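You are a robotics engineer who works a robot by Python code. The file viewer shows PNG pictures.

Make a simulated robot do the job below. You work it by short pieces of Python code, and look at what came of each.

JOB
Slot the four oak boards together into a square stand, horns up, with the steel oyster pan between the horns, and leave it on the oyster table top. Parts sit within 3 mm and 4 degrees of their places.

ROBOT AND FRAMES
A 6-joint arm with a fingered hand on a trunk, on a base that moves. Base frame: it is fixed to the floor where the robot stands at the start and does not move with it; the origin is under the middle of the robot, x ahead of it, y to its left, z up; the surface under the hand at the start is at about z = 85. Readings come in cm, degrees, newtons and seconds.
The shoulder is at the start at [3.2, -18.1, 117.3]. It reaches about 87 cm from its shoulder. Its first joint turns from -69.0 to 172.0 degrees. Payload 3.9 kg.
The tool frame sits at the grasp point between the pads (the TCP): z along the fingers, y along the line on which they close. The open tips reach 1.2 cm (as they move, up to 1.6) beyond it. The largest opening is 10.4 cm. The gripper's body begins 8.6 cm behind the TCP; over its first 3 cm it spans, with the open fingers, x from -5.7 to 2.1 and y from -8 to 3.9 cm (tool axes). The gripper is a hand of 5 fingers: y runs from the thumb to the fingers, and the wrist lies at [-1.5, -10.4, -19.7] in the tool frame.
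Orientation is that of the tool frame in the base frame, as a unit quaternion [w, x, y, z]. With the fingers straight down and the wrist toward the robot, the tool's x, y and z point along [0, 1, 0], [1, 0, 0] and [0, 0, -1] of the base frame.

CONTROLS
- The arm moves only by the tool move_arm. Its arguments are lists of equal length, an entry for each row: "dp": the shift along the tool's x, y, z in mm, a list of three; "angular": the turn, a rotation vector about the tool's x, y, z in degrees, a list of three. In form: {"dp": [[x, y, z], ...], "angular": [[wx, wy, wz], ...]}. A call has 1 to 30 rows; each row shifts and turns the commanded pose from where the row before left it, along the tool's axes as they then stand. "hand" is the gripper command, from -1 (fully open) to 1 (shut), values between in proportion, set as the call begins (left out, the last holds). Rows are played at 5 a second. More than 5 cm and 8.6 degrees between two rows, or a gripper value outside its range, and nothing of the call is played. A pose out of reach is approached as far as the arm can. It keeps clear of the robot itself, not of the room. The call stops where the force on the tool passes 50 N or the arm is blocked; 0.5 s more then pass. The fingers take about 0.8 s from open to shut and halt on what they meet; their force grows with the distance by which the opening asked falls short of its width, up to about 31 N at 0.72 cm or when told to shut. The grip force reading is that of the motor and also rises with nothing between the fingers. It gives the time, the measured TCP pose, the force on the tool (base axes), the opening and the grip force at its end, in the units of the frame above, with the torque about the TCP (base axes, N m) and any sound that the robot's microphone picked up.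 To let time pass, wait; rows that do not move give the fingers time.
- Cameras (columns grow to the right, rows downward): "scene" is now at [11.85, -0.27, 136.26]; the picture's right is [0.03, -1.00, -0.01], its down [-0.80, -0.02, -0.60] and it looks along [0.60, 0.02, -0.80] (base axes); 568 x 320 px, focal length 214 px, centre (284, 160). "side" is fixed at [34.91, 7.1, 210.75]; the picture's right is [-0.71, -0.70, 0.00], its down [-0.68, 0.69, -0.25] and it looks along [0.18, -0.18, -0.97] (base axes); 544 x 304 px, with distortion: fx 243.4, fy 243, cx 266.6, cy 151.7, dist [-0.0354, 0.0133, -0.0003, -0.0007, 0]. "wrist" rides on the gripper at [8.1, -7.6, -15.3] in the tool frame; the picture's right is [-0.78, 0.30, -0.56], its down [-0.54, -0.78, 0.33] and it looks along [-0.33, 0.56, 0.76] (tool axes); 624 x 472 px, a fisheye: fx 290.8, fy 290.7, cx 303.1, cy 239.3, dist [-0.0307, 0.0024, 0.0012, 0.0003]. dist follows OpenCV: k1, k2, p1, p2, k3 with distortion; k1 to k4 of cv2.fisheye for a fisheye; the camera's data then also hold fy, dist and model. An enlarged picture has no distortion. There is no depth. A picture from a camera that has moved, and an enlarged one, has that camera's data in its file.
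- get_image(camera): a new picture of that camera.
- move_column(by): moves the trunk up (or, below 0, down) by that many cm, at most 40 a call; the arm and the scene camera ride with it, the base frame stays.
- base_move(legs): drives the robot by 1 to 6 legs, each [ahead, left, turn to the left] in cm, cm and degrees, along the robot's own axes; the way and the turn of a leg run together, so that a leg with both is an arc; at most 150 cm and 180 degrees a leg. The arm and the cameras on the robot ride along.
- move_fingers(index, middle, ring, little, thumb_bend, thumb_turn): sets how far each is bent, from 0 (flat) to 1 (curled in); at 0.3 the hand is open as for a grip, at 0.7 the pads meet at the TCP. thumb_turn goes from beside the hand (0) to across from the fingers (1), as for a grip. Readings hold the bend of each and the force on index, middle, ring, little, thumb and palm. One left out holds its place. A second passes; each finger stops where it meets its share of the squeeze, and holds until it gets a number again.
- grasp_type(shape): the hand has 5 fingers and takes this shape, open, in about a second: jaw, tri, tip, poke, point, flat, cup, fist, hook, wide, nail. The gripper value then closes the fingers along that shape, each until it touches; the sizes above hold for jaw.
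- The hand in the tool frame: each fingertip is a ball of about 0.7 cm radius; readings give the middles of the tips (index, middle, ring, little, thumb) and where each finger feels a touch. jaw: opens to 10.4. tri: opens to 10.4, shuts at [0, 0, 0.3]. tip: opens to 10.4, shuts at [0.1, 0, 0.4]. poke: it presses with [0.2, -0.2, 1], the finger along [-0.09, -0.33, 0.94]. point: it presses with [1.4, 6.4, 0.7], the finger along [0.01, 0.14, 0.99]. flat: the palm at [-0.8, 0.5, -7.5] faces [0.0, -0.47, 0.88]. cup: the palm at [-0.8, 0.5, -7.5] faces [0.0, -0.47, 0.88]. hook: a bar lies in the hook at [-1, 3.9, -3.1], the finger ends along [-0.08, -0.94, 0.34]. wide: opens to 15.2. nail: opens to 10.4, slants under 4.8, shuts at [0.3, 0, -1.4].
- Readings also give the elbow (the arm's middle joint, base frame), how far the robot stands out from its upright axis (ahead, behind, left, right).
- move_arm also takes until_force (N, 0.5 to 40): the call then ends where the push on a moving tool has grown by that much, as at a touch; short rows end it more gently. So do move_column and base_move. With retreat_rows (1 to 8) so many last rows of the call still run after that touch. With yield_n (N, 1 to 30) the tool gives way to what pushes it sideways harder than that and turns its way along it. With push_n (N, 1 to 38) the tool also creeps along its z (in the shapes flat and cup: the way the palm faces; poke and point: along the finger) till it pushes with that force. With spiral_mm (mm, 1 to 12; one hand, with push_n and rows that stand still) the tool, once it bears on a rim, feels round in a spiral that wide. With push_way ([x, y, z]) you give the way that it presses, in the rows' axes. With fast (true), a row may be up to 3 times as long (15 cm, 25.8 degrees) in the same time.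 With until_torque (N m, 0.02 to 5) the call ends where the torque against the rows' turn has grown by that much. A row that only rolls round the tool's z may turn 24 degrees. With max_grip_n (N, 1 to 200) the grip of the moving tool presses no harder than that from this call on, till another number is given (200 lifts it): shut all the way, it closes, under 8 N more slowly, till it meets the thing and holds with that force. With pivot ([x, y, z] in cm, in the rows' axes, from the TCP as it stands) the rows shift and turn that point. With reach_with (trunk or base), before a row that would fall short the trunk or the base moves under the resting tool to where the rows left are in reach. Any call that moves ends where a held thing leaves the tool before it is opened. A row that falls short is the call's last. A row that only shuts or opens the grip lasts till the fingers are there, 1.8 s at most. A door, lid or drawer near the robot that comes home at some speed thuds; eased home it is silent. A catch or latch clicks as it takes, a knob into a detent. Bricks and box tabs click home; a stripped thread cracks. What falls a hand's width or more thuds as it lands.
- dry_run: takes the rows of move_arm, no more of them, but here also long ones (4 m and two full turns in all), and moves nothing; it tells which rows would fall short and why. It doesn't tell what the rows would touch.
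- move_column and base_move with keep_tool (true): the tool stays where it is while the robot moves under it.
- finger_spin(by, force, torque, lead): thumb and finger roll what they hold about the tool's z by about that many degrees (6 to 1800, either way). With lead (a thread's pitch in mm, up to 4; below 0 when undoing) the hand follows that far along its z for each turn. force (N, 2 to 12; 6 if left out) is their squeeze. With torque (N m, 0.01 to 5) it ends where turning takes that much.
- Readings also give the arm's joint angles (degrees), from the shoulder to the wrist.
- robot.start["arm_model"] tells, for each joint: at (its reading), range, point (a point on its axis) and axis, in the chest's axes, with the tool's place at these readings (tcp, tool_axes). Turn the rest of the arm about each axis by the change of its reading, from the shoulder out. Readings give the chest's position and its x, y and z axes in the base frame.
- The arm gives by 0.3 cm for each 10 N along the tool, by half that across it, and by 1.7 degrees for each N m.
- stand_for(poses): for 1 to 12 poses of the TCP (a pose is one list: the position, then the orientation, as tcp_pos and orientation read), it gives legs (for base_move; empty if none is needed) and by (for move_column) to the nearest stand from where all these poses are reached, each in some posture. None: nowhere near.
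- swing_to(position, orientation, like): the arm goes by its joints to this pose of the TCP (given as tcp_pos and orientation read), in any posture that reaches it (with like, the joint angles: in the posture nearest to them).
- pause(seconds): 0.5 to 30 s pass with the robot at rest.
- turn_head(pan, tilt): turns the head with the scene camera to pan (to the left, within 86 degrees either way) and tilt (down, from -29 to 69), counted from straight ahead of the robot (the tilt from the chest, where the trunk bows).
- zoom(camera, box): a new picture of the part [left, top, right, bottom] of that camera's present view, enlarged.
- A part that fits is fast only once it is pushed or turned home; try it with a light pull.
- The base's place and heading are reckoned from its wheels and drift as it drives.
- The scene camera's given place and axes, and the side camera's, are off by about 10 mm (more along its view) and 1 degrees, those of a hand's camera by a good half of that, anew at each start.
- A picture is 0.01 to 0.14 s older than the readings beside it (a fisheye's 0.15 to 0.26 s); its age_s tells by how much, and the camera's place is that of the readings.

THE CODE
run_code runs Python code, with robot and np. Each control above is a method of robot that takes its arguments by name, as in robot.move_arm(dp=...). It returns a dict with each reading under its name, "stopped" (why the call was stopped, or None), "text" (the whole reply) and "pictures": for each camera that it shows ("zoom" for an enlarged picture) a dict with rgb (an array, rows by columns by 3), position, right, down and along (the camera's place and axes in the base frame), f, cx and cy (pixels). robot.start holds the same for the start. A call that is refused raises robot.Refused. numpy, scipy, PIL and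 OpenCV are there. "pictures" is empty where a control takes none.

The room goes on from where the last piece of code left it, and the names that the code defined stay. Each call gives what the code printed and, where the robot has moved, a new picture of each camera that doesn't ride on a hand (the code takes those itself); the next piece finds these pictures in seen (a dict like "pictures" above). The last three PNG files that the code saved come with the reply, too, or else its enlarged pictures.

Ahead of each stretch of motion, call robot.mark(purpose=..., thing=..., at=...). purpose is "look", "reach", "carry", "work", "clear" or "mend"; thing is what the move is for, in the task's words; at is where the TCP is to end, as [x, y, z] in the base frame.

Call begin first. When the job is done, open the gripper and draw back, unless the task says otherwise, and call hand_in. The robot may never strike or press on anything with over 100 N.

Request:
begin()

```text
The code runs in /workdir/runs/start0.
t: 0.0
tcp_pos: [44.33, -41.87, 116.01]
orientation: [-0.001, 0.707, 0.707, 0.0]
ft_force: [-0.5, 0.0, 0.0]
torque: [0.01, 0.01, 0.02]
finger_gap: 10.34
grasp_force: 0.0
shape: jaw
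bend: [0.3, 0.3, 0.3, 0.3, 0.3, 0.97]
finger forces: [0.0, 0.0, 0.0, 0.0, 0.0, 0.0]
fingertips: [[0.64, 5.77, 0.31], [-1.12, 5.83, 0.39], [-2.81, 5.86, -0.01], [-4.31, 5.74, -1.89], [0.03, -5.93, 0.17]]
joint angles: [54.9, 60.4, 0.0, 116.9, 68.8, -114.8, 25.5]
elbow: [17.55, -46.91, 109.42]
trunk travel left (down, up): [-28.0, 17.8]
robot x, y, heading: [0.02, -0.11, 0.3]
stands out: [52.0, 28.4, 28.4, 55.1]
chest position: [-0.68, -0.45, 117.41]
chest axes: [[0.9964, 0.0003, -0.085], [0.0, 1.0, 0.0038], [0.085, -0.0038, 0.9964]]
head pan, tilt: [1.6, 48.4]
at 0 s; pictures: scene, side
```

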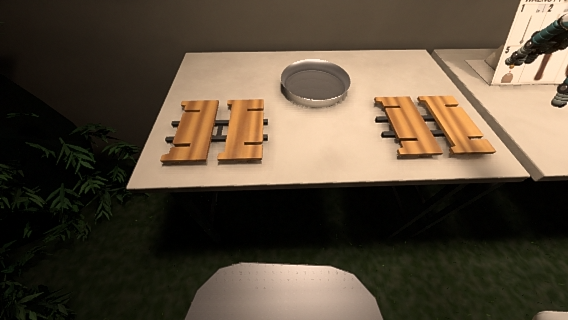

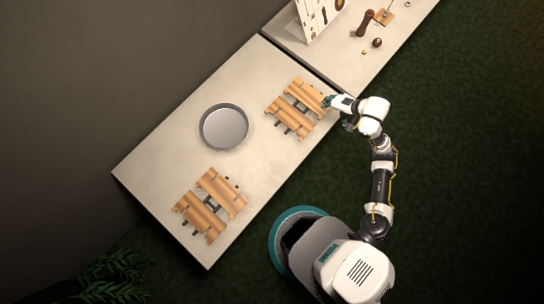

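```python
import numpy as np, cv2
from PIL import Image
print(robot.start.keys())
print(robot.start['arm_model'])
print({k:{kk:vv for kk,vv in v.items() if kk!='rgb'} for k,v in robot.start['pictures'].items()})
z1=robot.zoom(camera='scene',box=[150,85,285,175])
z2=robot.zoom(camera='scene',box=[365,80,505,170])
z3=robot.zoom(camera='scene',box=[260,45,370,120])
for z in (z1,z2,z3):
    p=z['pictures']['zoom']; print(p['rgb'].shape,{k:v for k,v in p.items() if k!='rgb'})
```

```text
dict_keys(['stopped', 'text', 't', 'tcp_pos', 'orientation', 'ft_force', 'torque', 'finger_gap', 'grasp_force', 'shape', 'bend', 'finger forces', 'fingertips', 'joint angles', 'elbow', 'trunk travel left (down, up)', 'robot x, y, heading', 'stands out', 'chest position', 'chest axes', 'head pan, tilt', 'pictures', 'arm_model'])
{'at': [54.87, 60.45, 0.0, 116.85, 68.81, -114.78, 25.48], 'range': [[-66.0, 170.0], [-23.0, 147.0], [0.0, 0.0], [2.0, 144.0], [-164.0, 164.0], [-115.0, 115.0], [-172.0, 172.0]], 'point': [[3.85, -10.72, 0.14], [3.85, -17.69, 0.17], [7.86, -26.34, -2.61], [18.92, -46.51, -6.66], [23.97, -44.98, 2.01], [32.75, -42.38, 21.48], [36.43, -42.41, 17.38]], 'axis': [[-0.0003, -1.0, 0.0038], [-0.5745, -0.0029, -0.8185], [0.0, 0.0, 0.0], [-0.7122, -0.4911, 0.5016], [0.3303, 0.396, 0.8568], [0.3201, -0.9009, 0.2931], [0.6677, -0.0049, -0.7444]], 'slides': [False, False, False, False, False, False, False], 'tcp': [44.84, -41.01, 2.7], 'tool_axes': [[0.0002, 1.0, -0.0064], [0.9964, 0.0003, 0.0853], [0.0853, -0.0064, -0.9963]]}
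{'scene': {'position': array([ 11.85,  -0.27, 136.26]), 'right': array([ 0.0272, -0.9996, -0.0061]), 'down': array([-0.8016, -0.0182, -0.5976]), 'along': array([ 0.5973,  0.0211, -0.8017]), 'f': 213.6, 'cx': 284.0, 'cy': 160.0, 'age_s': 0.086}, 'wrist': {'position': array([ 36.71, -33.72, 131.1 ]), 'right': array([ 0.2981, -0.7766,  0.555 ]), 'down': array([-0.7771, -0.5351, -0.3313]), 'along': array([ 0.5542, -0.3327, -0.763 ]), 'f': 290.8, 'cx': 303.1, 'cy': 239.3, 'fy': 290.7, 'dist': array([-0.0307,  0.0024,  0.0012,  0.0003]), 'model': 'fisheye', 'age_s': 0.168}, 'side': {'position': array([ 34.91,   7.1 , 210.75]), 'right': array([-0.7093, -0.705 ,  0.    ]), 'down': array([-0.6823,  0.6864, -0.2517]), 'along': array([ 0.1775, -0.1785, -0.9678]), 'f': 243.4, 'cx': 266.6, 'cy': 151.7, 'fy': 243.0, 'dist': array([-0.0354,  0.0133, -0.0003, -0.0007,  0.    ]), 'model': 'radial', 'age_s': 0.082}}
(320, 568, 3) {'position': array([ 11.85,  -0.27, 136.26]), 'right': array([ 0.0272, -0.9996, -0.0061]), 'down': array([-0.8016, -0.0182, -0.5976]), 'along': array([ 0.5973,  0.0211, -0.8017]), 'f': 759.6, 'cx': 520.4, 'cy': 266.7, 'age_s': 0.086}
(320, 568, 3) {'position': array([ 11.85,  -0.27, 136.26]), 'right': array([ 0.0272, -0.9996, -0.0061]), 'down': array([-0.8016, -0.0182, -0.5976]), 'along': array([ 0.5973,  0.0211, -0.8017]), 'f': 759.6, 'cx': -252.9, 'cy': 284.4, 'age_s': 0.086}
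(320, 568, 3) {'position': array([ 11.85,  -0.27, 136.26]), 'right': array([ 0.0272, -0.9996, -0.0061]), 'down': array([-0.8016, -0.0182, -0.5976]), 'along': array([ 0.5973,  0.0211, -0.8017]), 'f': 911.5, 'cx': 151.7, 'cy': 490.7, 'age_s': 0.086}
at 0 s; pictures: 002_zoom.png, 003_zoom.png, 004_zoom.png
```

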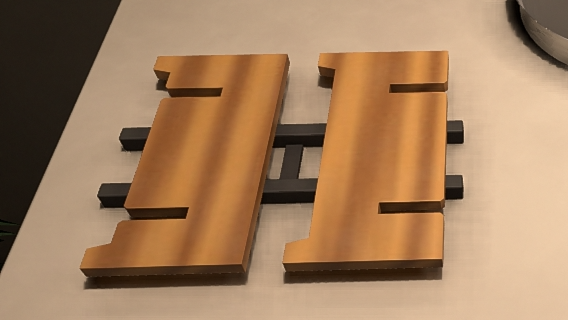

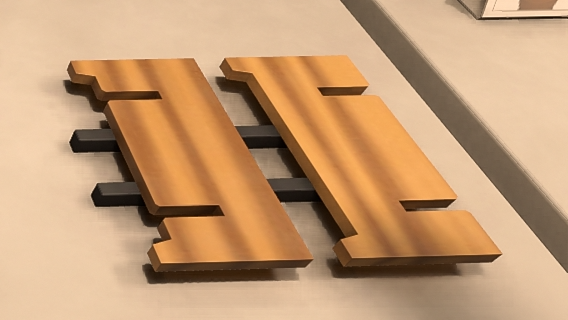

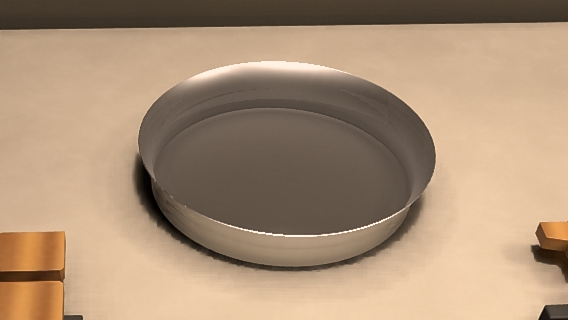

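```python
import os
print(os.getcwd(), os.listdir('.'))
Z={}
def zoom(name,cam,box,scale=2):
    r=robot.zoom(camera=cam,box=box); p=r['pictures']['zoom']; Z[name]=p
    im=Image.fromarray(p['rgb']); im=im.resize((im.width*scale,im.height*scale),Image.LANCZOS); im.save(name+'.png')
    print(name,p['rgb'].shape,{k:v for k,v in p.items() if k in('f','cx','cy')})
    return p
zoom('sideL','side',[160,160,260,250])
zoom('sideR','side',[255,65,345,150])
zoom('sideP','side',[185,90,265,160])
```

```text
/workdir/runs/start0 ['now.json', '.link', '.new', '.mark', '.shown', 'printed.txt', 'pics']
sideL (307, 544, 3) {'f': 819.8, 'cx': 464.4, 'cy': -28.2}
sideR (307, 544, 3) {'f': 871.3, 'cx': 151.2, 'cy': 313.1}
sideP (307, 544, 3) {'f': 1060.8, 'cx': 454.1, 'cy': 270.8}
at 0 s; pictures: sideL.png, sideR.png, sideP.png
```

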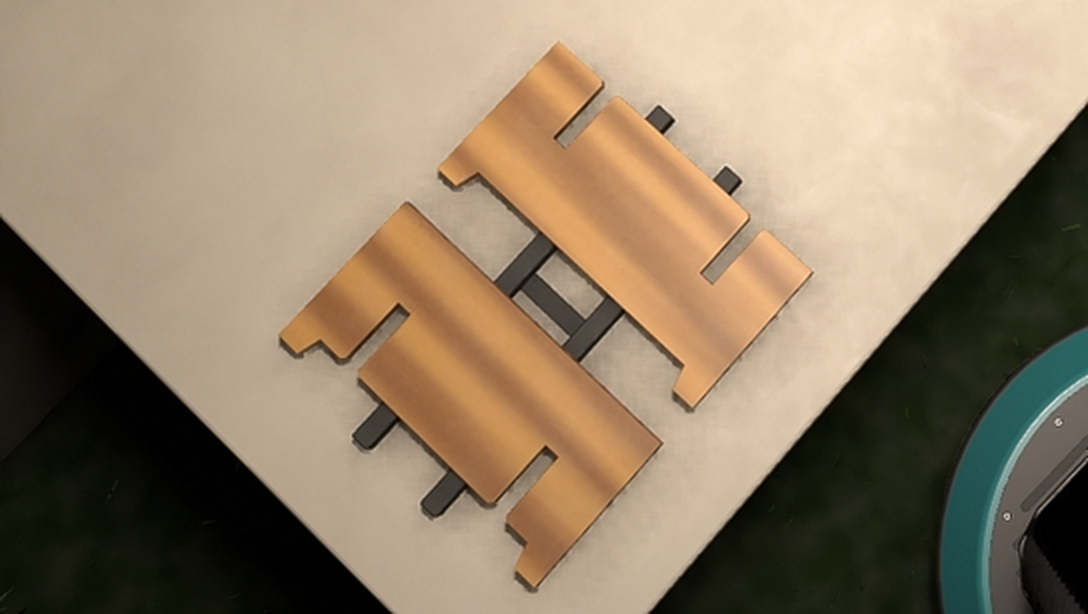

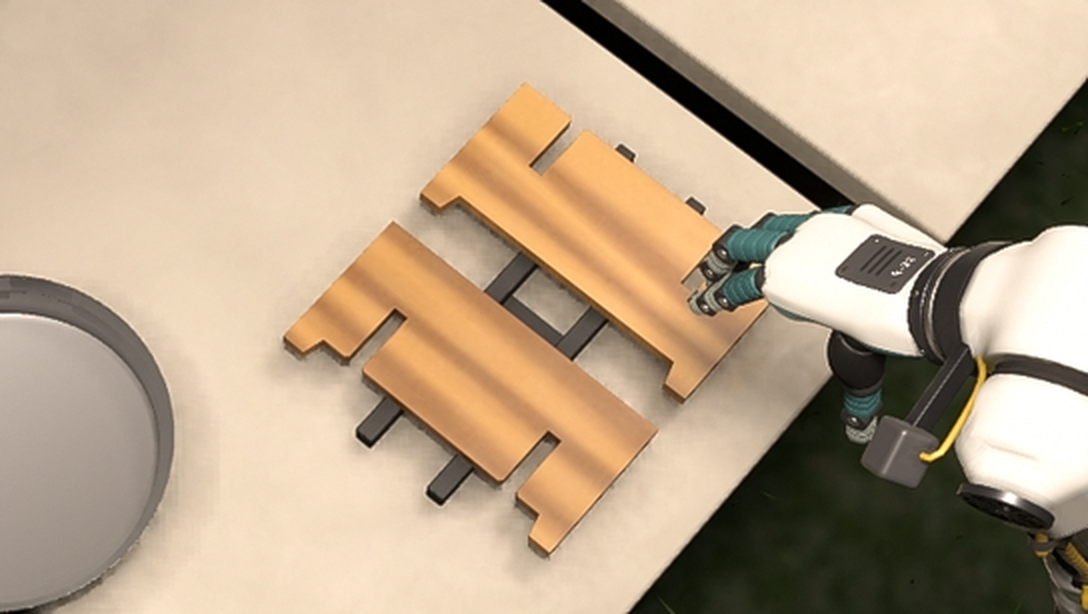

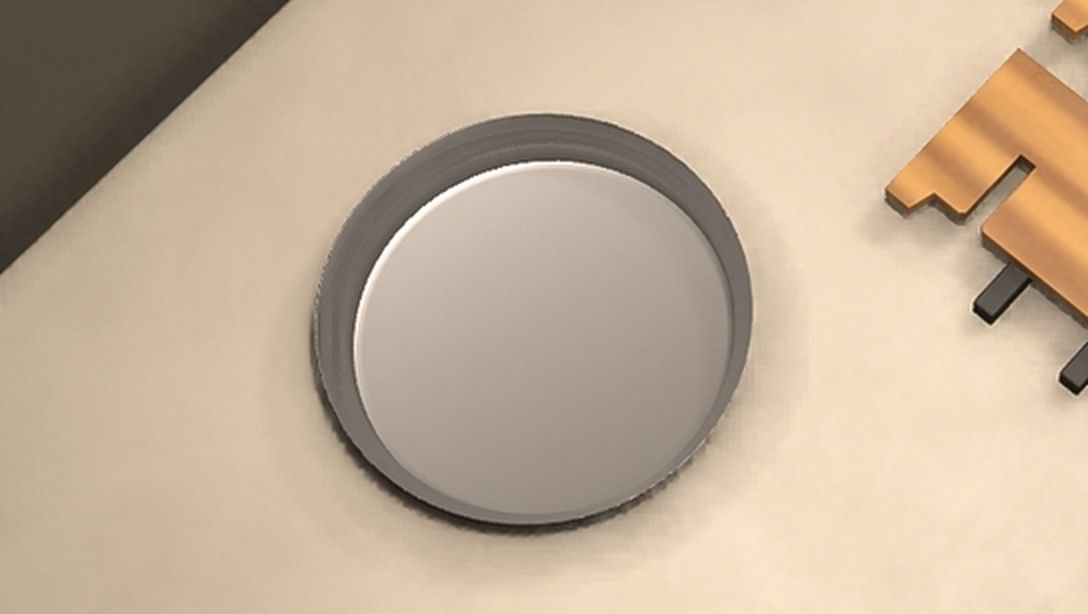

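```python
zoom('scA','scene',[150,92,230,172])
zoom('scB','scene',[205,92,285,172])
zoom('scC','scene',[370,88,450,168])
```

```text
scA (320, 568, 3) {'f': 854.6, 'cx': 660.0, 'cy': 272.0}
scB (320, 568, 3) {'f': 854.6, 'cx': 440.0, 'cy': 272.0}
scC (320, 568, 3) {'f': 854.6, 'cx': -220.0, 'cy': 288.0}
at 0 s; pictures: scA.png, scB.png, scC.png
```

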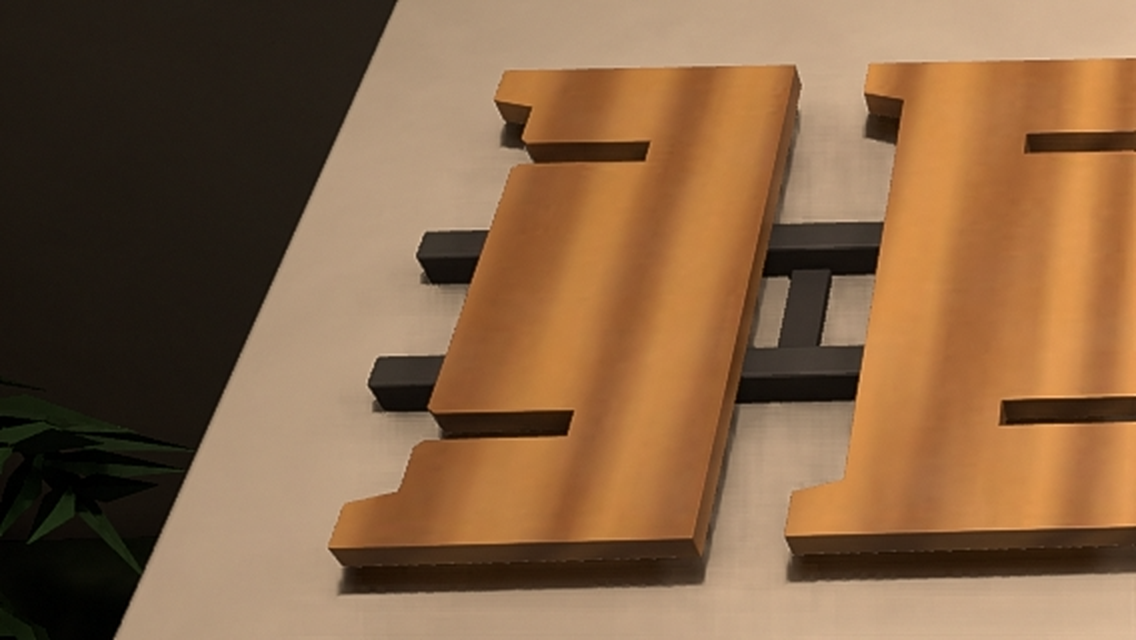

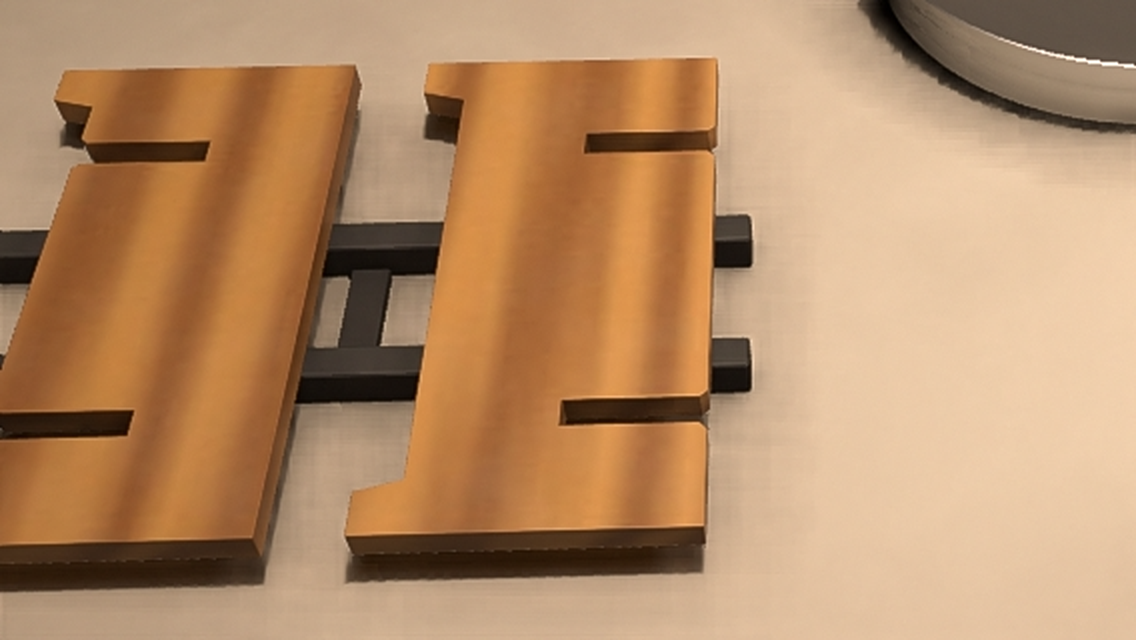

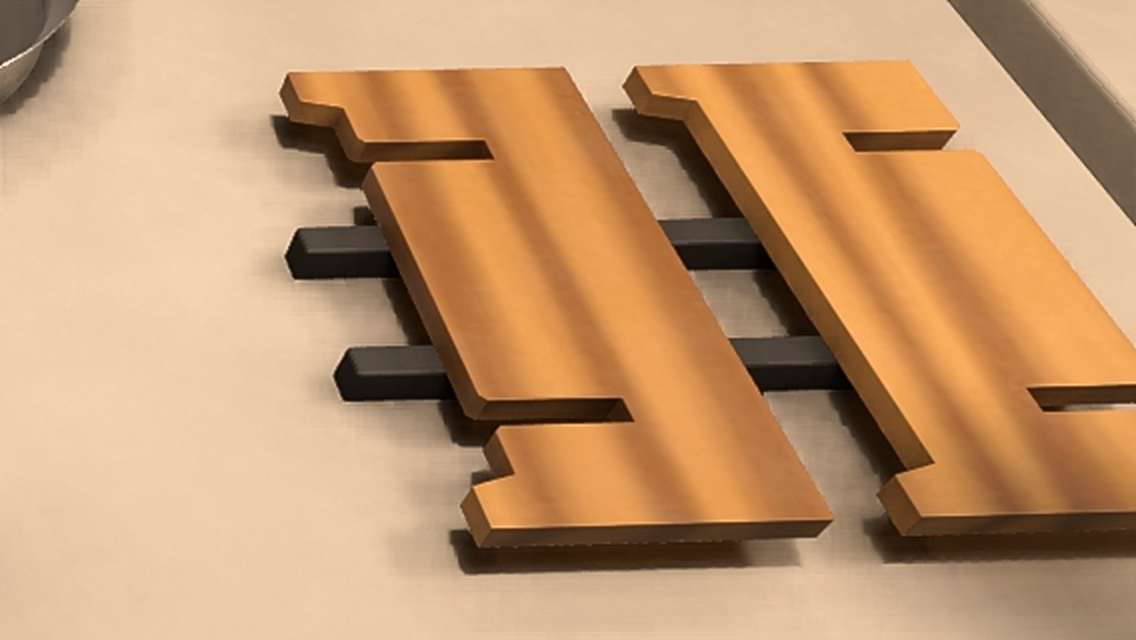

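```python
np.set_printoptions(precision=2,suppress=True,linewidth=150)
def ray(p,u,v,s=2):
    u/=s;v/=s
    d=p['along']+p['right']*(u-p['cx'])/p['f']+p['down']*(v-p['cy'])/p.get('fy',p['f'])
    return np.array(p['position'],float),d/np.linalg.norm(d)
def tri(rs):
    A=np.zeros((3,3));b=np.zeros(3)
    for o,d in rs:
        M=np.eye(3)-np.outer(d,d);A+=M;b+=M@o
    x=np.linalg.solve(A,b)
    return x,[float(np.linalg.norm(np.cross(x-o,d))) for o,d in rs]
def onz(p,u,v,z,s=2):
    o,d=ray(p,u,v,s);return o+d*(z-o[2])/d[2]
pts={
'A_fb':(('scA',795,66),('sideL',406,202)),
'A_nb':(('scA',695,540),('sideL',662,443)),
'A_nh':(('scA',329,548),('sideL',536,587)),
'A_fh':(('scA',505,71),('sideL',279,336)),
'A_fs_f':(('scA',650,141),('sideL',398,303)),
'A_fs_n':(('scA',645,162),('sideL',410,314)),
'A_ns_f':(('scA',574,410),('sideL',546,446)),
'A_ns_n':(('scA',567,435),('sideL',558,457)),
'B_fb':(('scB',717,58),('sideL',558,41)),
'B_nb':(('scB',704,527),('sideL',813,271)),
'B_nh':(('scB',346,536),('sideL',692,407)),
'B_fh':(('scB',429,64),('sideL',439,170)),
'C_fb':(('scC',565,68),('sideR',392,221)),
'C_nb':(('scC',833,519),('sideR',657,430)),
'C_nh':(('scC',491,527),('sideR',549,552)),
'C_fh':(('scC',288,73),('sideR',284,338)),
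'D_fb':(('scC',908,61),('sideR',524,83)),
'D_nh':(('scC',921,517),('sideR',684,398)),
'D_fh':(('scC',636,66),('sideR',420,193)),
}
for k,(a,b) in pts.items():
    x,e=tri([ray(Z[a[0]],a[1],a[2]),ray(Z[b[0]],b[1],b[2])])
    print(k,x,np.round(e,2),onz(Z[a[0]],a[1],a[2],88),onz(Z[b[0]],b[1],b[2],88))
```

```text
A_fb [70.6  24.74 90.34] [0.87 0.87] [73.87 25.15 88.  ] [70.99 25.92 88.  ]
A_nb [45.19 22.87 90.52] [1.06 1.06] [47.48 23.11 88.  ] [44.91 24.17 88.  ]
A_nh [44.66 35.47 90.15] [1.23 1.23] [46.84 35.98 88.  ] [44.08 36.99 88.  ]
A_fh [69.99 37.23 90.28] [1.06 1.06] [73.27 38.04 88.  ] [70.17 38.76 88.  ]
A_fs_f [65.63 29.77 90.32] [0.98 0.98] [68.7  30.31 88.  ] [65.82 31.12 88.  ]
A_fs_n [64.46 29.69 90.22] [0.98 0.98] [67.36 30.17 88.  ] [64.6  31.02 88.  ]
A_ns_f [50.89 28.73 90.43] [1.13 1.13] [53.44 29.17 88.  ] [50.66 30.17 88.  ]
A_ns_n [49.75 28.65 90.39] [1.12 1.12] [52.22 29.07 88.  ] [49.48 30.07 88.  ]
B_fb [71.42  9.15 90.46] [0.61 0.61] [74.75  9.03 88.  ] [72.05  9.81 88.  ]
B_nb [45.78  7.42 91.28] [0.68 0.68] [48.42  7.27 88.  ] [45.92  8.11 88.  ]
B_nh [45.39 19.75 90.65] [1. 1.] [47.73 19.92 88.  ] [45.2  20.96 88.  ]
B_fh [70.56 21.51 90.54] [0.84 0.84] [74.08 21.86 88.  ] [71.05 22.64 88.  ]
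C_fb [ 74.94 -42.33  89.73] [0.41 0.41] [ 77.32 -43.42  88.  ] [ 75.37 -43.44  88.  ]
C_nb [ 49.43 -43.5   90.09] [0.76 0.76] [ 51.39 -44.63  88.  ] [ 49.28 -45.06  88.  ]
C_nh [ 48.42 -30.99  90.74] [0.5 0.5] [ 50.75 -32.3   88.  ] [ 48.53 -32.34  88.  ]
C_fh [ 73.71 -29.73  90.23] [0.2 0.2] [ 76.73 -30.93  88.  ] [ 74.38 -30.62  88.  ]
D_fb [ 76.15 -58.07  89.35] [0.67 0.67] [ 78.12 -58.96  88.  ] [ 76.32 -59.44  88.  ]
D_nh [ 49.78 -46.87  89.81] [0.81 0.81] [ 51.56 -47.81  88.  ] [ 49.55 -48.41  88.  ]
D_fh [ 75.08 -45.47  89.76] [0.47 0.47] [ 77.53 -46.65  88.  ] [ 75.49 -46.69  88.  ]
at 0 s; pictures: none, as the robot has not moved
```

```python
r=robot.get_image(camera='wrist'); p=r['pictures']['wrist']; Z['w0']=p
Image.fromarray(p['rgb']).resize((1248,944),Image.LANCZOS).save('w0.png')
zoom('hand_sc','scene',[470,0,568,115])
zoom('hand_side','side',[315,85,375,140])
```

```text
hand_sc (320, 568, 3) {'f': 594.5, 'cx': -222.3, 'cy': 445.2}
hand_side (307, 544, 3) {'f': 1343.2, 'cx': -164.0, 'cy': 371.7}
at 0 s; pictures: w0.png, hand_sc.png, hand_side.png
```

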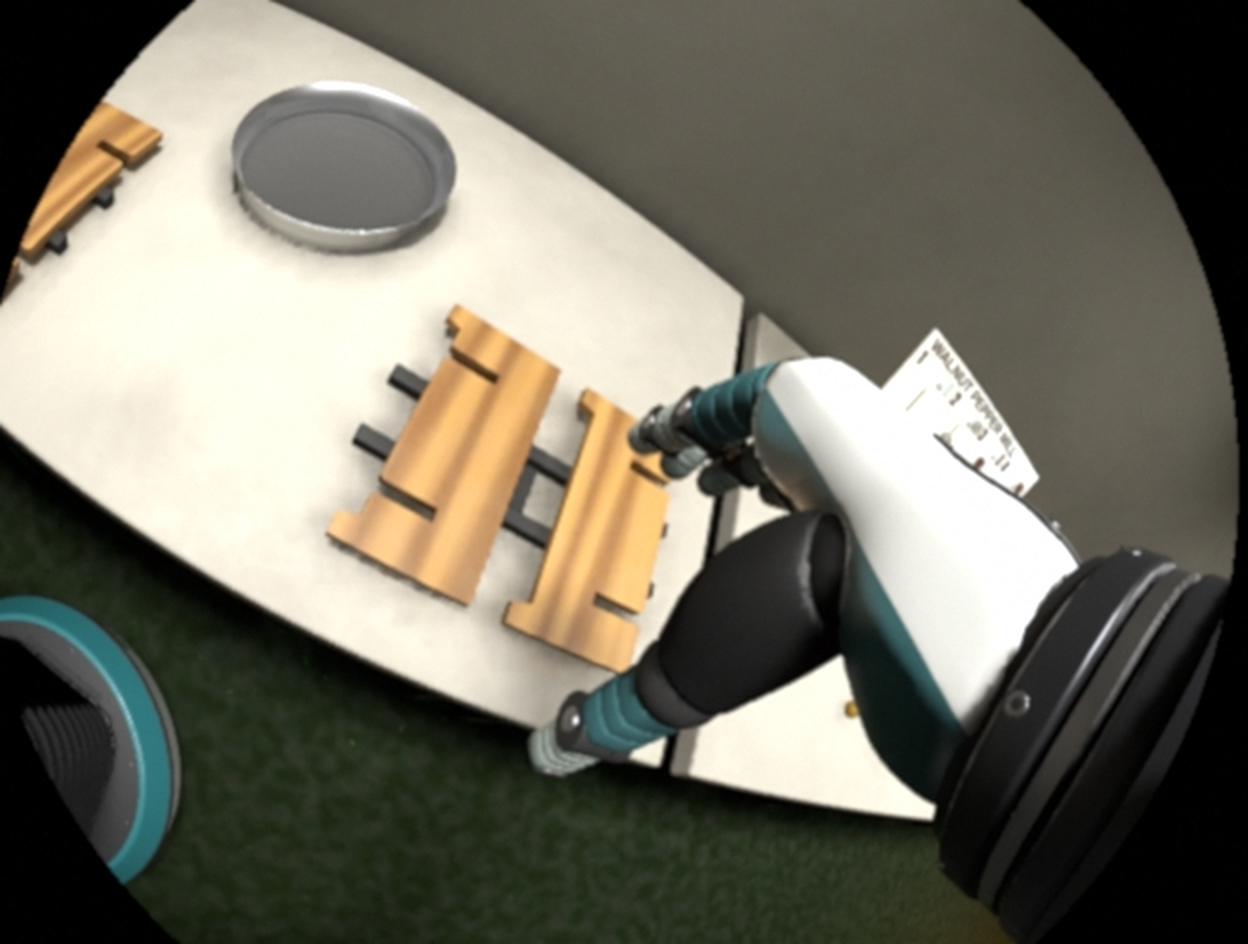

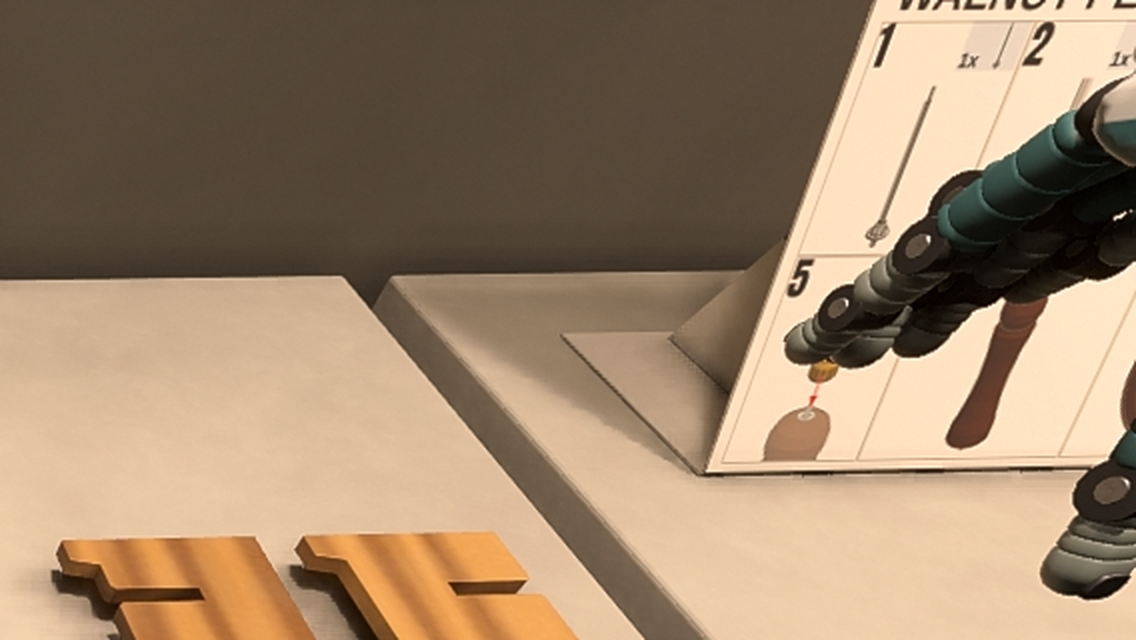

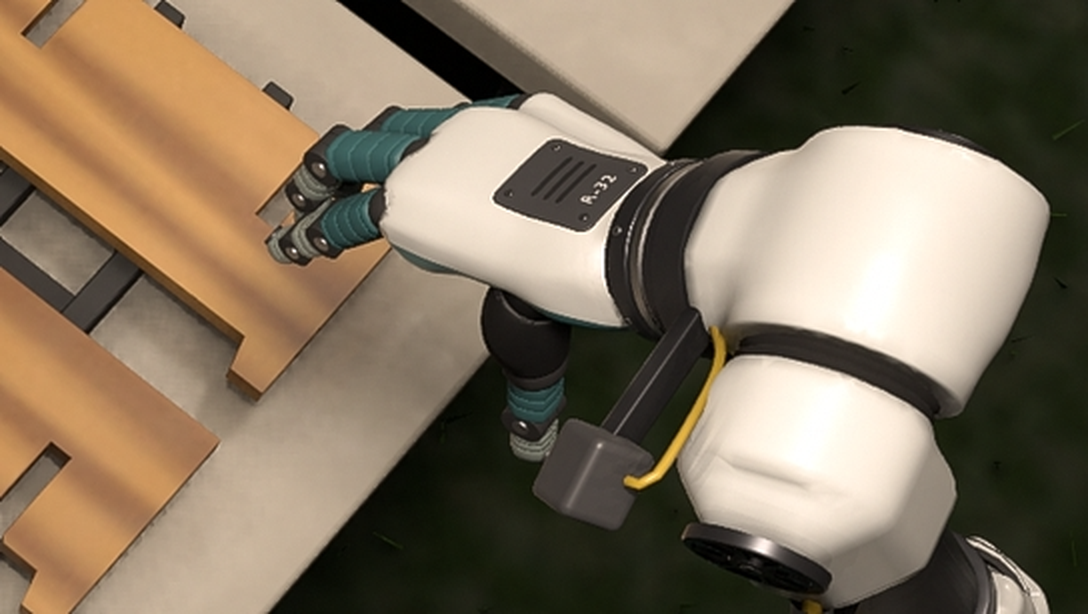

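```python
zoom('wCD','wrist',[155,140,345,345])
zoom('wF','wrist',[290,160,420,270])
zoom('wT','wrist',[240,240,440,400])
for k in ('wCD','wF','wT'): print({a:b for a,b in Z[k].items() if a!='rgb'})
```

```text
wCD (624, 624, 3) {'f': 756.8, 'cx': 480.3, 'cy': 301.0}
wF (624, 624, 3) {'f': 1280.9, 'cx': 59.0, 'cy': 431.1}
wT (624, 624, 3) {'f': 743.5, 'cx': 185.8, 'cy': 53.6}
{'position': array([ 36.71, -33.72, 131.1 ]), 'right': array([ 0.3 , -0.78,  0.56]), 'down': array([-0.78, -0.54, -0.33]), 'along': array([ 0.55, -0.33, -0.76]), 'f': 756.8, 'cx': 480.3, 'cy': 301.0, 'age_s': 0.168}
{'position': array([ 36.71, -33.72, 131.1 ]), 'right': array([ 0.3 , -0.78,  0.56]), 'down': array([-0.78, -0.54, -0.33]), 'along': array([ 0.55, -0.33, -0.76]), 'f': 1280.9, 'cx': 59.0, 'cy': 431.1, 'age_s': 0.168}
{'position': array([ 36.71, -33.72, 131.1 ]), 'right': array([ 0.3 , -0.78,  0.56]), 'down': array([-0.78, -0.54, -0.33]), 'along': array([ 0.55, -0.33, -0.76]), 'f': 743.5, 'cx': 185.8, 'cy': 53.6, 'age_s': 0.168}
at 0 s; pictures: wCD.png, wF.png, wT.png
```

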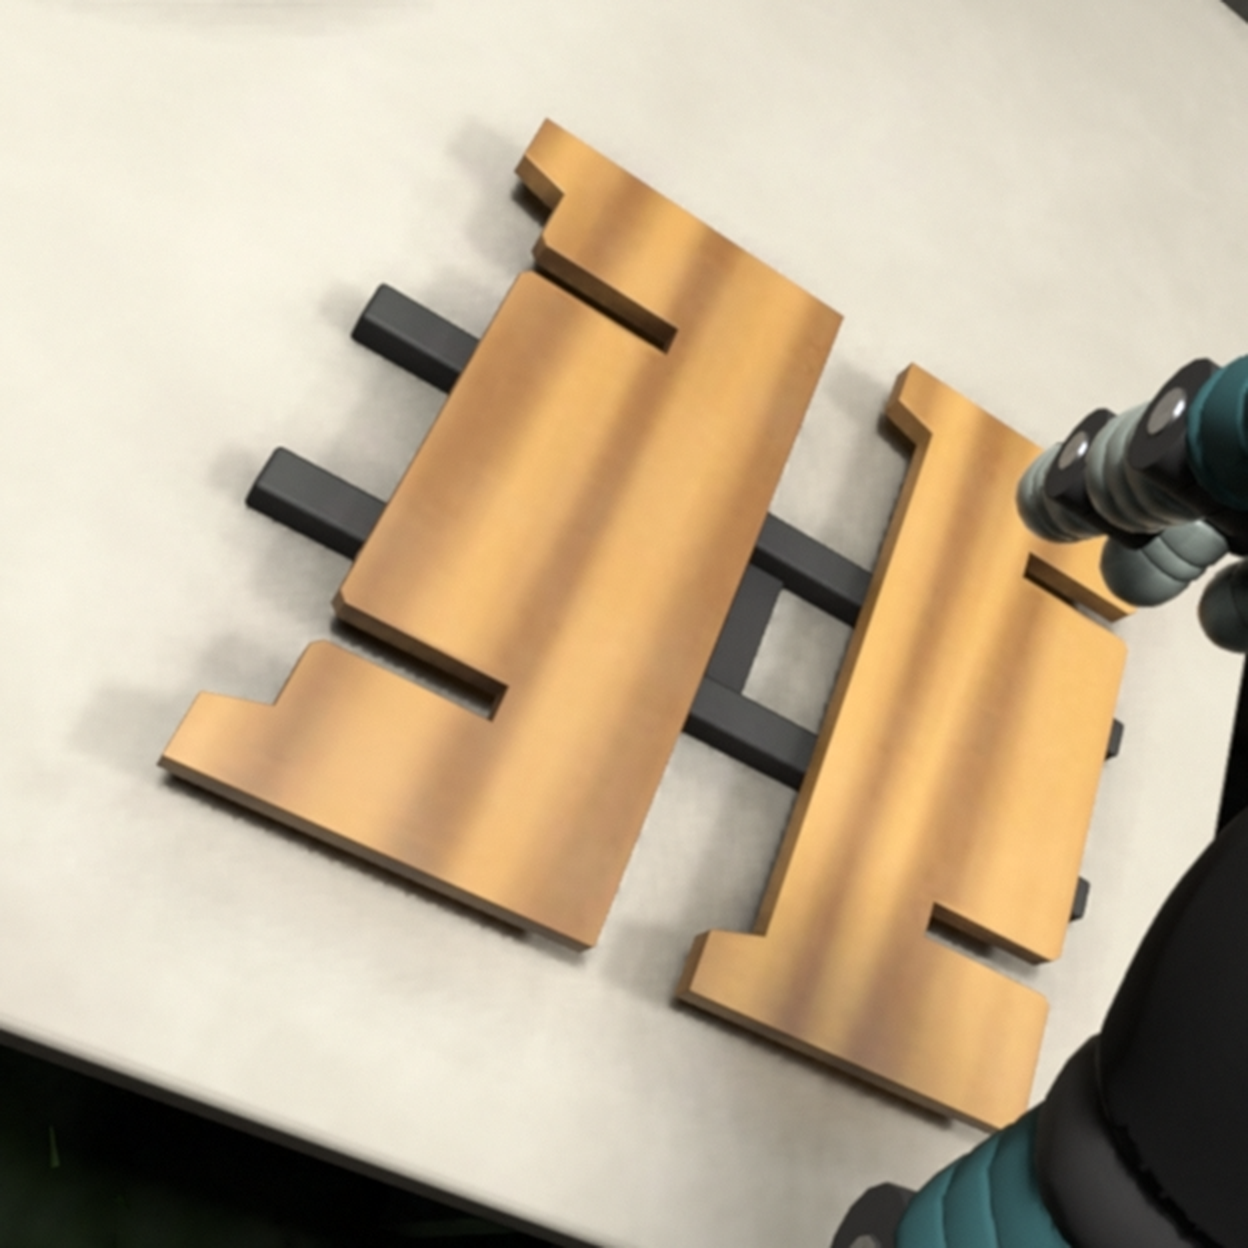

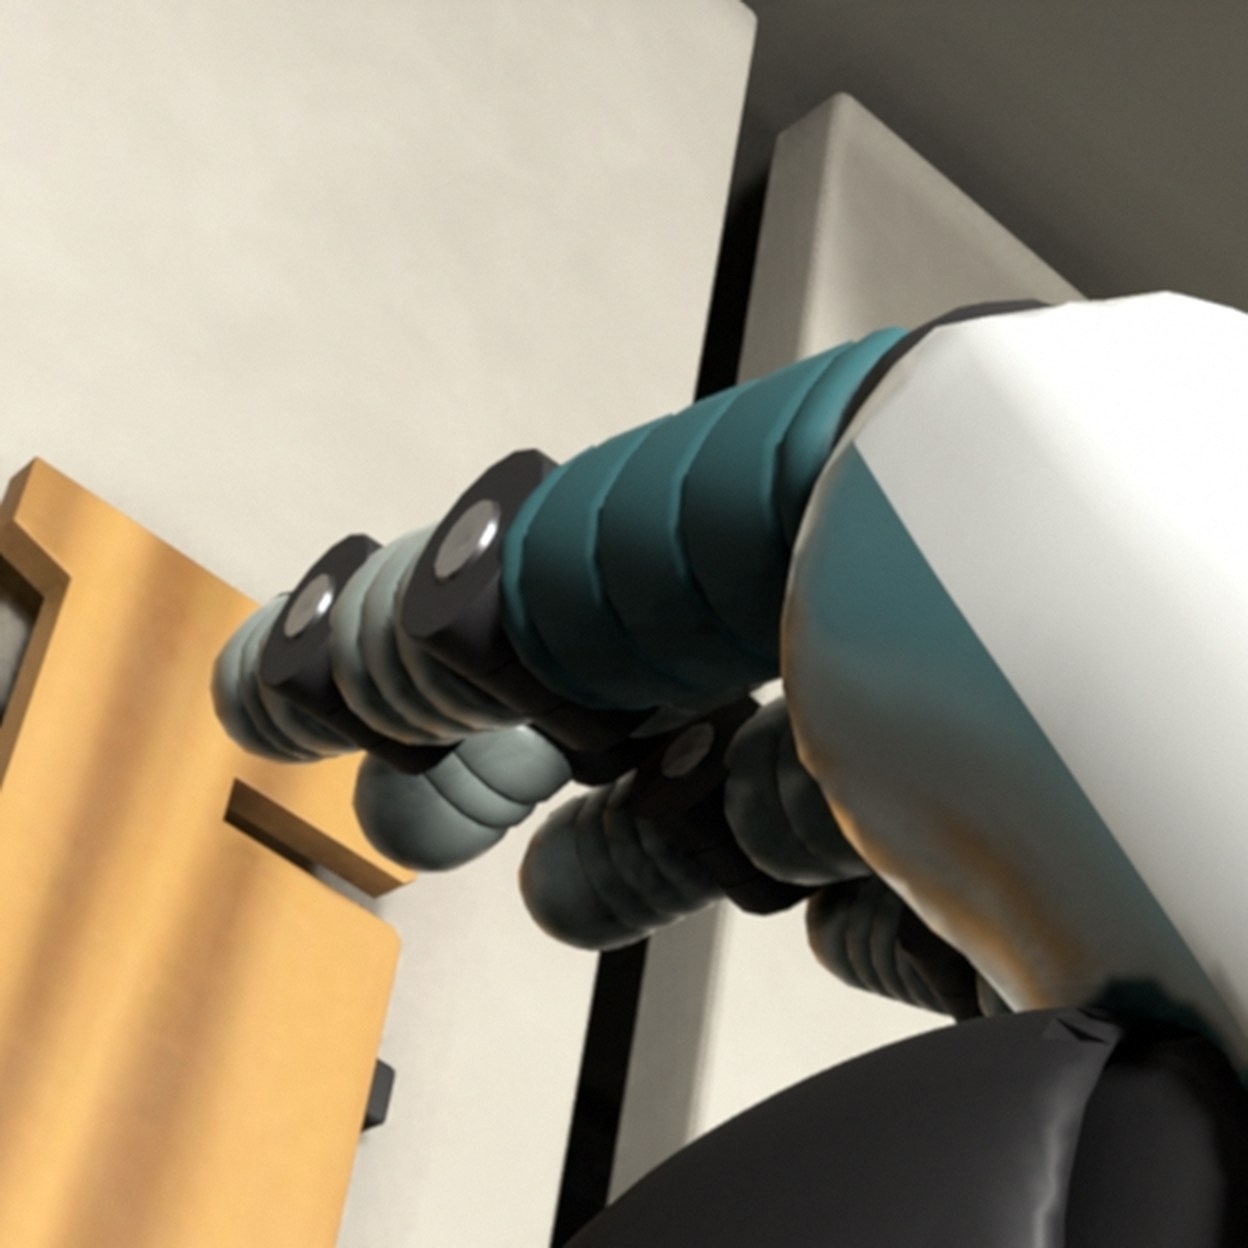

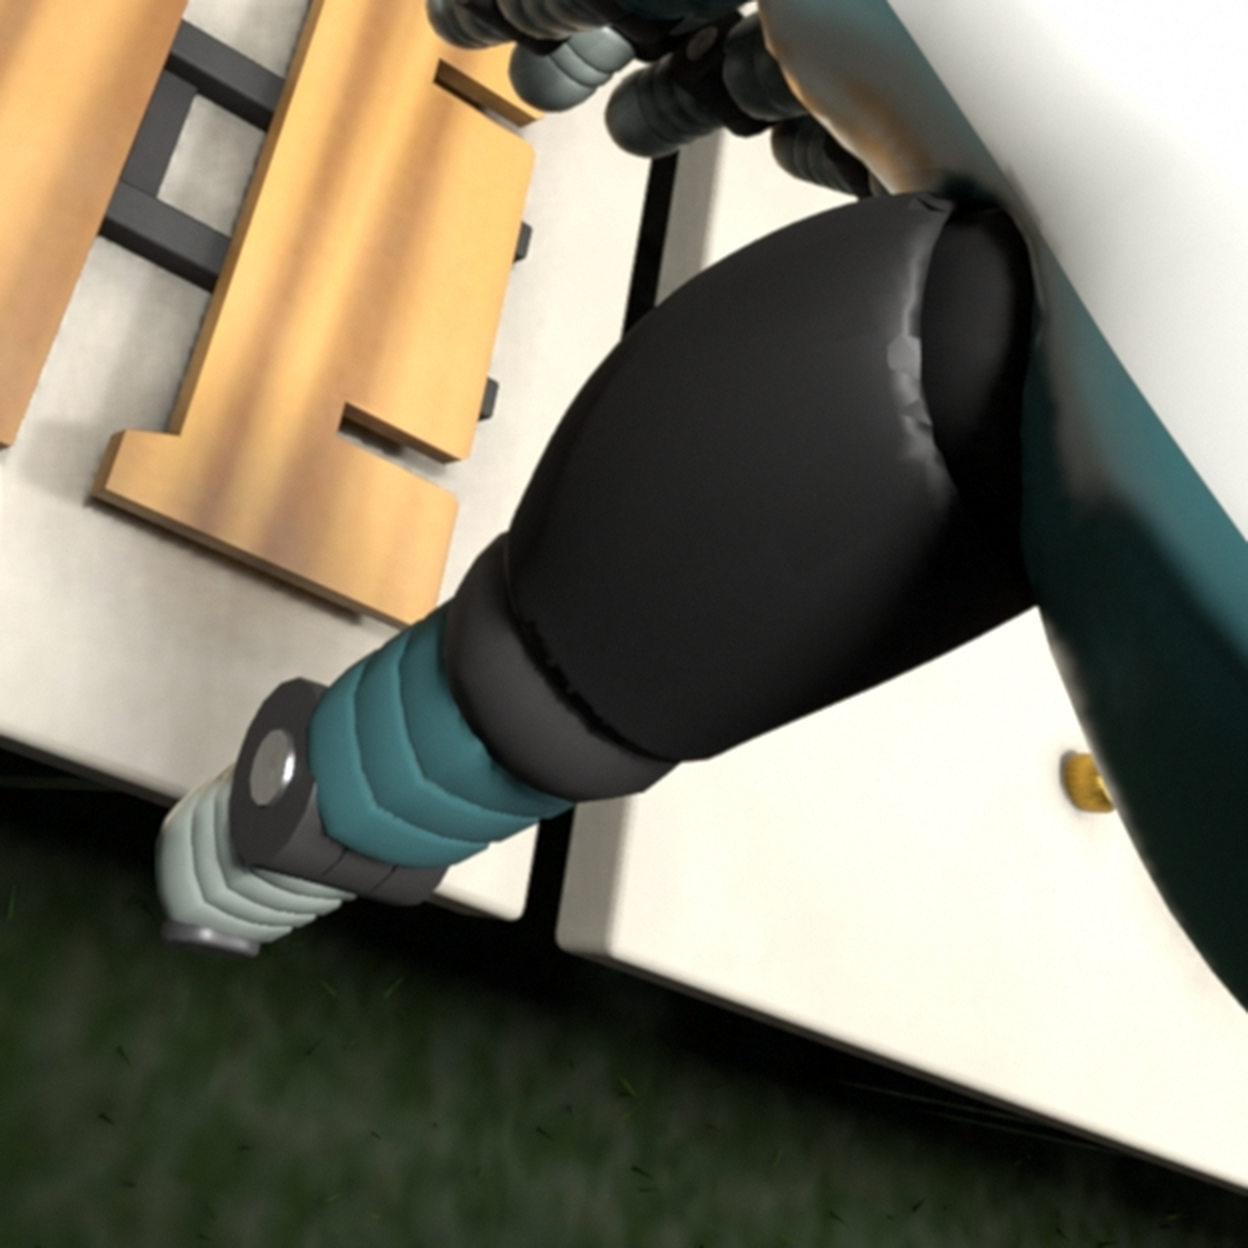

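```python
from scipy.spatial.transform import Rotation as Rot
from scipy.optimize import least_squares
def q2R(q): return Rot.from_quat([q[1],q[2],q[3],q[0]]).as_matrix()
def R2q(R):
    q=Rot.from_matrix(R).as_quat(); return [float(q[3]),float(q[0]),float(q[1]),float(q[2])]
def camR(p):
    M=np.stack([p['right'],p['down'],p['along']],1).astype(float)
    U,S,Vt=np.linalg.svd(M); return U@Vt
def campose(p,c):
    R=camR(p); return np.array(p['position'],float)+R@c[:3], R@Rot.from_rotvec(np.radians(c[3:])).as_matrix()
def proj(p,c,X,s=2):
    o,R=campose(p,c); Y=(np.atleast_2d(X)-o)@R
    return np.stack([p['cx']+p['f']*Y[:,0]/Y[:,2],p['cy']+p['f']*Y[:,1]/Y[:,2]],1)*s
def bpts(g,lower):
    L,H,hh,h1,h0,s,w,dl,du,t=g
    d=dl if lower else du
    P={'fb':(L/2,0,0),'nb':(-L/2,0,0),'fh':(L/2,H+hh,0),'nh':(-L/2,H+hh,0),
       'fi':(L/2-h1,H+hh,0),'ni':(-L/2+h1,H+hh,0),'fB':(L/2-h0,H,0),'nB':(-L/2+h0,H,0),
       'fsf':(s+w/2,d,0),'fsn':(s-w/2,d,0),'nsf':(-s+w/2,d,0),'nsn':(-s-w/2,d,0),
       'nbl':(-L/2,0,-t),'nhl':(-L/2,H+hh,-t)}
    return {k:np.array(v,float) for k,v in P.items()}
obs={
('scA','A'):dict(fb=(795,66),nb=(695,540),nh=(329,548),fh=(505,71),fsf=(650,141),fsn=(645,162),nsf=(574,410),nsn=(567,435),ni=(343,505),nB=(398,491),fi=(495,100),fB=(531,107),nbl=(703,557),nhl=(341,567)),
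('scB','B'):dict(fb=(717,58),nb=(704,527),nh=(346,536),fh=(429,64),ni=(352,491),nB=(405,478),fi=(425,93),fB=(463,99),fsf=(586,134),fsn=(584,153),nsf=(562,401),nsn=(559,425),nbl=(705,545),nhl=(354,555)),
('scC','C'):dict(fb=(565,68),nb=(833,519),nh=(491,527),fh=(288,73),ni=(473,487),nB=(513,474),fi=(299,101),fB=(340,108),fsf=(484,140),fsn=(494,159),nsf=(622,398),nsn=(634,422),nbl=(818,537),nhl=(480,547)),
('scC','D'):dict(fb=(908,61),fh=(636,66),nh=(921,517),ni=(895,474),nB=(935,462),fi=(652,93),fB=(697,100),fsf=(842,133),fsn=(856,152),nsf=(1026,388),nsn=(1043,411),nhl=(905,535)),
('wCD','C'):dict(fh=(547,119),fi=(525,154),fB=(564,194),fb=(844,318),nb=(597,944),nh=(160,759),ni=(201,691),nB=(275,704),fsf=(678,329),fsn=(668,354),nsf=(509,685),nsn=(492,721)),
('wCD','D'):dict(fh=(912,363),fi=(899,400),fB=(931,435),nh=(690,990),ni=(709,931),nB=(766,935),fsf=(1031,553),fsn=(1024,577),nsf=(934,902),nsn=(927,931)),
('sideL','A'):dict(fb=(406,202),nb=(662,443),nh=(536,587),fh=(279,336),fsf=(398,303),fsn=(410,314),nsf=(546,446),nsn=(558,457)),
('sideL','B'):dict(fb=(558,41),nb=(813,271),nh=(692,407),fh=(439,170),fsf=(554,138),nsf=(700,273),nsn=(712,284)),
('sideR','C'):dict(fb=(392,221),nb=(657,430),nh=(549,552),fh=(284,338),fsf=(394,309),nsf=(548,431)),
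('sideR','D'):dict(fb=(524,83),fh=(420,193),nh=(684,398),fsf=(529,166)),
}
S0=robot.start; R0=q2R(S0['orientation']); P0=np.array(S0['tcp_pos']); tips0=np.array(S0['fingertips'])
tipobs=[('wF',1,(428,797)),('wF',2,(590,878)),('hand_sc',0,(808,344)),('hand_sc',2,(917,337)),('hand_side',0,(281,246))]
def camkey(n): return 0 if n.startswith('sc') or n=='hand_sc' else (2 if n.startswith('w') else 1)
def unpack(x): return x[:18].reshape(3,6),x[18:28],x[28],x[29:41].reshape(4,3)
def Rz(a): return Rot.from_euler('z',a,degrees=True).as_matrix()
def res(x):
    C,g,z,B=unpack(x); r=[]
    for (n,b),o in obs.items():
        i='ABCD'.index(b); P=bpts(g,b in 'AC')
        X=np.array([P[k] for k in o])@Rz(B[i,2]).T+[B[i,0],B[i,1],z]
        r.append(((proj(Z[n],C[camkey(n)],X)-np.array(list(o.values())))/1.2).ravel())
    for n,i,uv in tipobs:
        r.append(((proj(Z[n],C[camkey(n)],P0+R0@tips0[i])-uv)/(8 if n=='wF' else 5)).ravel())
    r.append((C/np.array([[.6,.6,1,.6,.6,.6],[.6,.6,1,.6,.6,.6],[.35,.35,.5,.35,.35,.35]])).ravel())
    return np.concatenate(r)
x0=np.r_[np.zeros(18),[26,10.5,2,2,2.5,7.5,1.2,5.2,5.2,1],88,[60,24,3],[60,8,3],[63,-44,3],[64,-60,3]]
sol=least_squares(res,x0); C,g,zt,B=unpack(sol.x)
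print(C);print(g,zt);print(B); print(np.sqrt(np.mean(sol.fun**2)), sol.fun[-28:])
cov=np.linalg.inv(sol.jac.T@sol.jac); print(np.sqrt(np.diag(cov)))
```

```text
[[-0.51  0.45 -1.66 -0.98  0.52 -0.46]
 [ 0.23 -0.24  1.49  0.22 -0.01 -0.18]
 [-0.13  0.21 -0.34 -0.04  0.09  0.2 ]]
[25.8  10.95  1.75  1.94  2.5   7.44  1.19  5.44  5.47  1.09] 88.29665198225455
[[ 58.13  23.9    3.84]
 [ 59.18   8.02   3.82]
 [ 62.68 -44.55   3.87]
 [ 63.74 -60.45   3.86]]
0.7946080351131407 [-0.66 -0.26  0.15  0.07  0.26  0.33  0.54  0.08  0.23 -0.19 -0.84  0.75 -1.66 -1.63  0.86 -0.76  0.38 -0.41  1.49  0.36 -0.01 -0.3  -0.36  0.6
 -0.69 -0.11  0.25  0.57]
[0.33 0.21 0.3  0.08 0.14 0.19 0.4  0.36 0.69 0.17 0.19 0.24 0.09 0.09 0.21 0.17 0.16 0.2  0.19 0.08 0.02 0.02 0.03 0.06 0.02 0.04 0.04 0.03 0.27
 0.33 0.46 0.24 0.28 0.35 0.24 0.2  0.15 0.24 0.22 0.23 0.25]
at 0 s; pictures: none, as the robot has not moved
```

```python
CAL={'scene':C[0].copy(),'side':C[1].copy(),'wrist':C[2].copy()}
def cray(n,u,v,s=2):
    p=Z[n]; c=CAL[p.get('cam',['scene','side','wrist'][camkey(n)])]; o,R=campose(p,c)
    d=R@np.array([(u/s-p['cx'])/p['f'],(v/s-p['cy'])/p['f'],1]); return o,d/np.linalg.norm(d)
def conz(n,u,v,z):
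    o,d=cray(n,u,v); return o+d*(z-o[2])/d[2]
def toB(X,i): return Rz(B[i,2]).T@(X-[B[i,0],B[i,1],0])
for nm,l in {'far rail tip top far':[('scC',299,228),('wCD',384,284)],
             'near rail tip top far':[('scC',347,347),('wCD',281,447)],
             'near rail tip bot near':[('scC',343,401),('wCD',246,504)],
             'far rail tip bot near':[('scC',294,279),('wCD',352,335)],
             'far rail tip top near':[('scC',308,251),('wCD',364,316)],
             'near rail tip top near':[('scC',357,374),('wCD',257,484)]}.items():
    X,e=tri([cray(*a) for a in l]); print(nm,X,toB(X,2),np.round(e,2))
# finger hubs
for nm,l in {'idx PIP':[('hand_sc',919,246),('wF',467,540),('hand_side',321,244)],
             'idx DIP':[('hand_sc',840,307),('wF',309,605),('hand_side',293,251)],
             'th IP':[('hand_sc',1112,489),('wT',272,767),('hand_side',523,427)]}.items():
    X,e=tri([cray(*a) for a in l]); print(nm,R0.T@(X-P0),np.round(e,2))
Z['sc0']=robot.start['pictures']['scene']; Z['sc0']['cam']='scene'
for uv in [(127,188),(529,177),(187,52),(427,49.5)]:
    o,d=cray('sc0',*uv,s=1); print(o+d*(85.5-o[2])/d[2])
```

```text
far rail tip top far [ 65.88 -30.01  87.09] [ 4.17 14.29 87.09] [0. 0.]
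near rail tip top far [ 59.04 -30.46  87.  ] [-2.69 14.31 87.  ] [0.02 0.02]
near rail tip bot near [ 57.58 -30.53  85.41] [-4.14 14.33 85.41] [0. 0.]
far rail tip bot near [ 64.57 -30.07  85.44] [ 2.86 14.33 85.44] [0.05 0.05]
far rail tip top near [ 64.48 -30.1   87.06] [ 2.77 14.3  87.06] [0.02 0.02]
near rail tip top near [ 57.62 -30.54  86.94] [-4.1  14.33 86.94] [0.03 0.03]
idx PIP [ 1.69  4.19 -3.76] [0.05 0.07 0.04]
idx DIP [ 1.45  5.09 -1.39] [0.05 0.04 0.05]
th IP [ 1.09 -5.46 -2.05] [0.08 0.07 0.12]
[36.99 43.32 85.5 ]
[ 44.06 -69.01  85.5 ]
[108.4   47.99  85.5 ]
[115.25 -65.77  85.5 ]
at 0 s; pictures: none, as the robot has not moved
```

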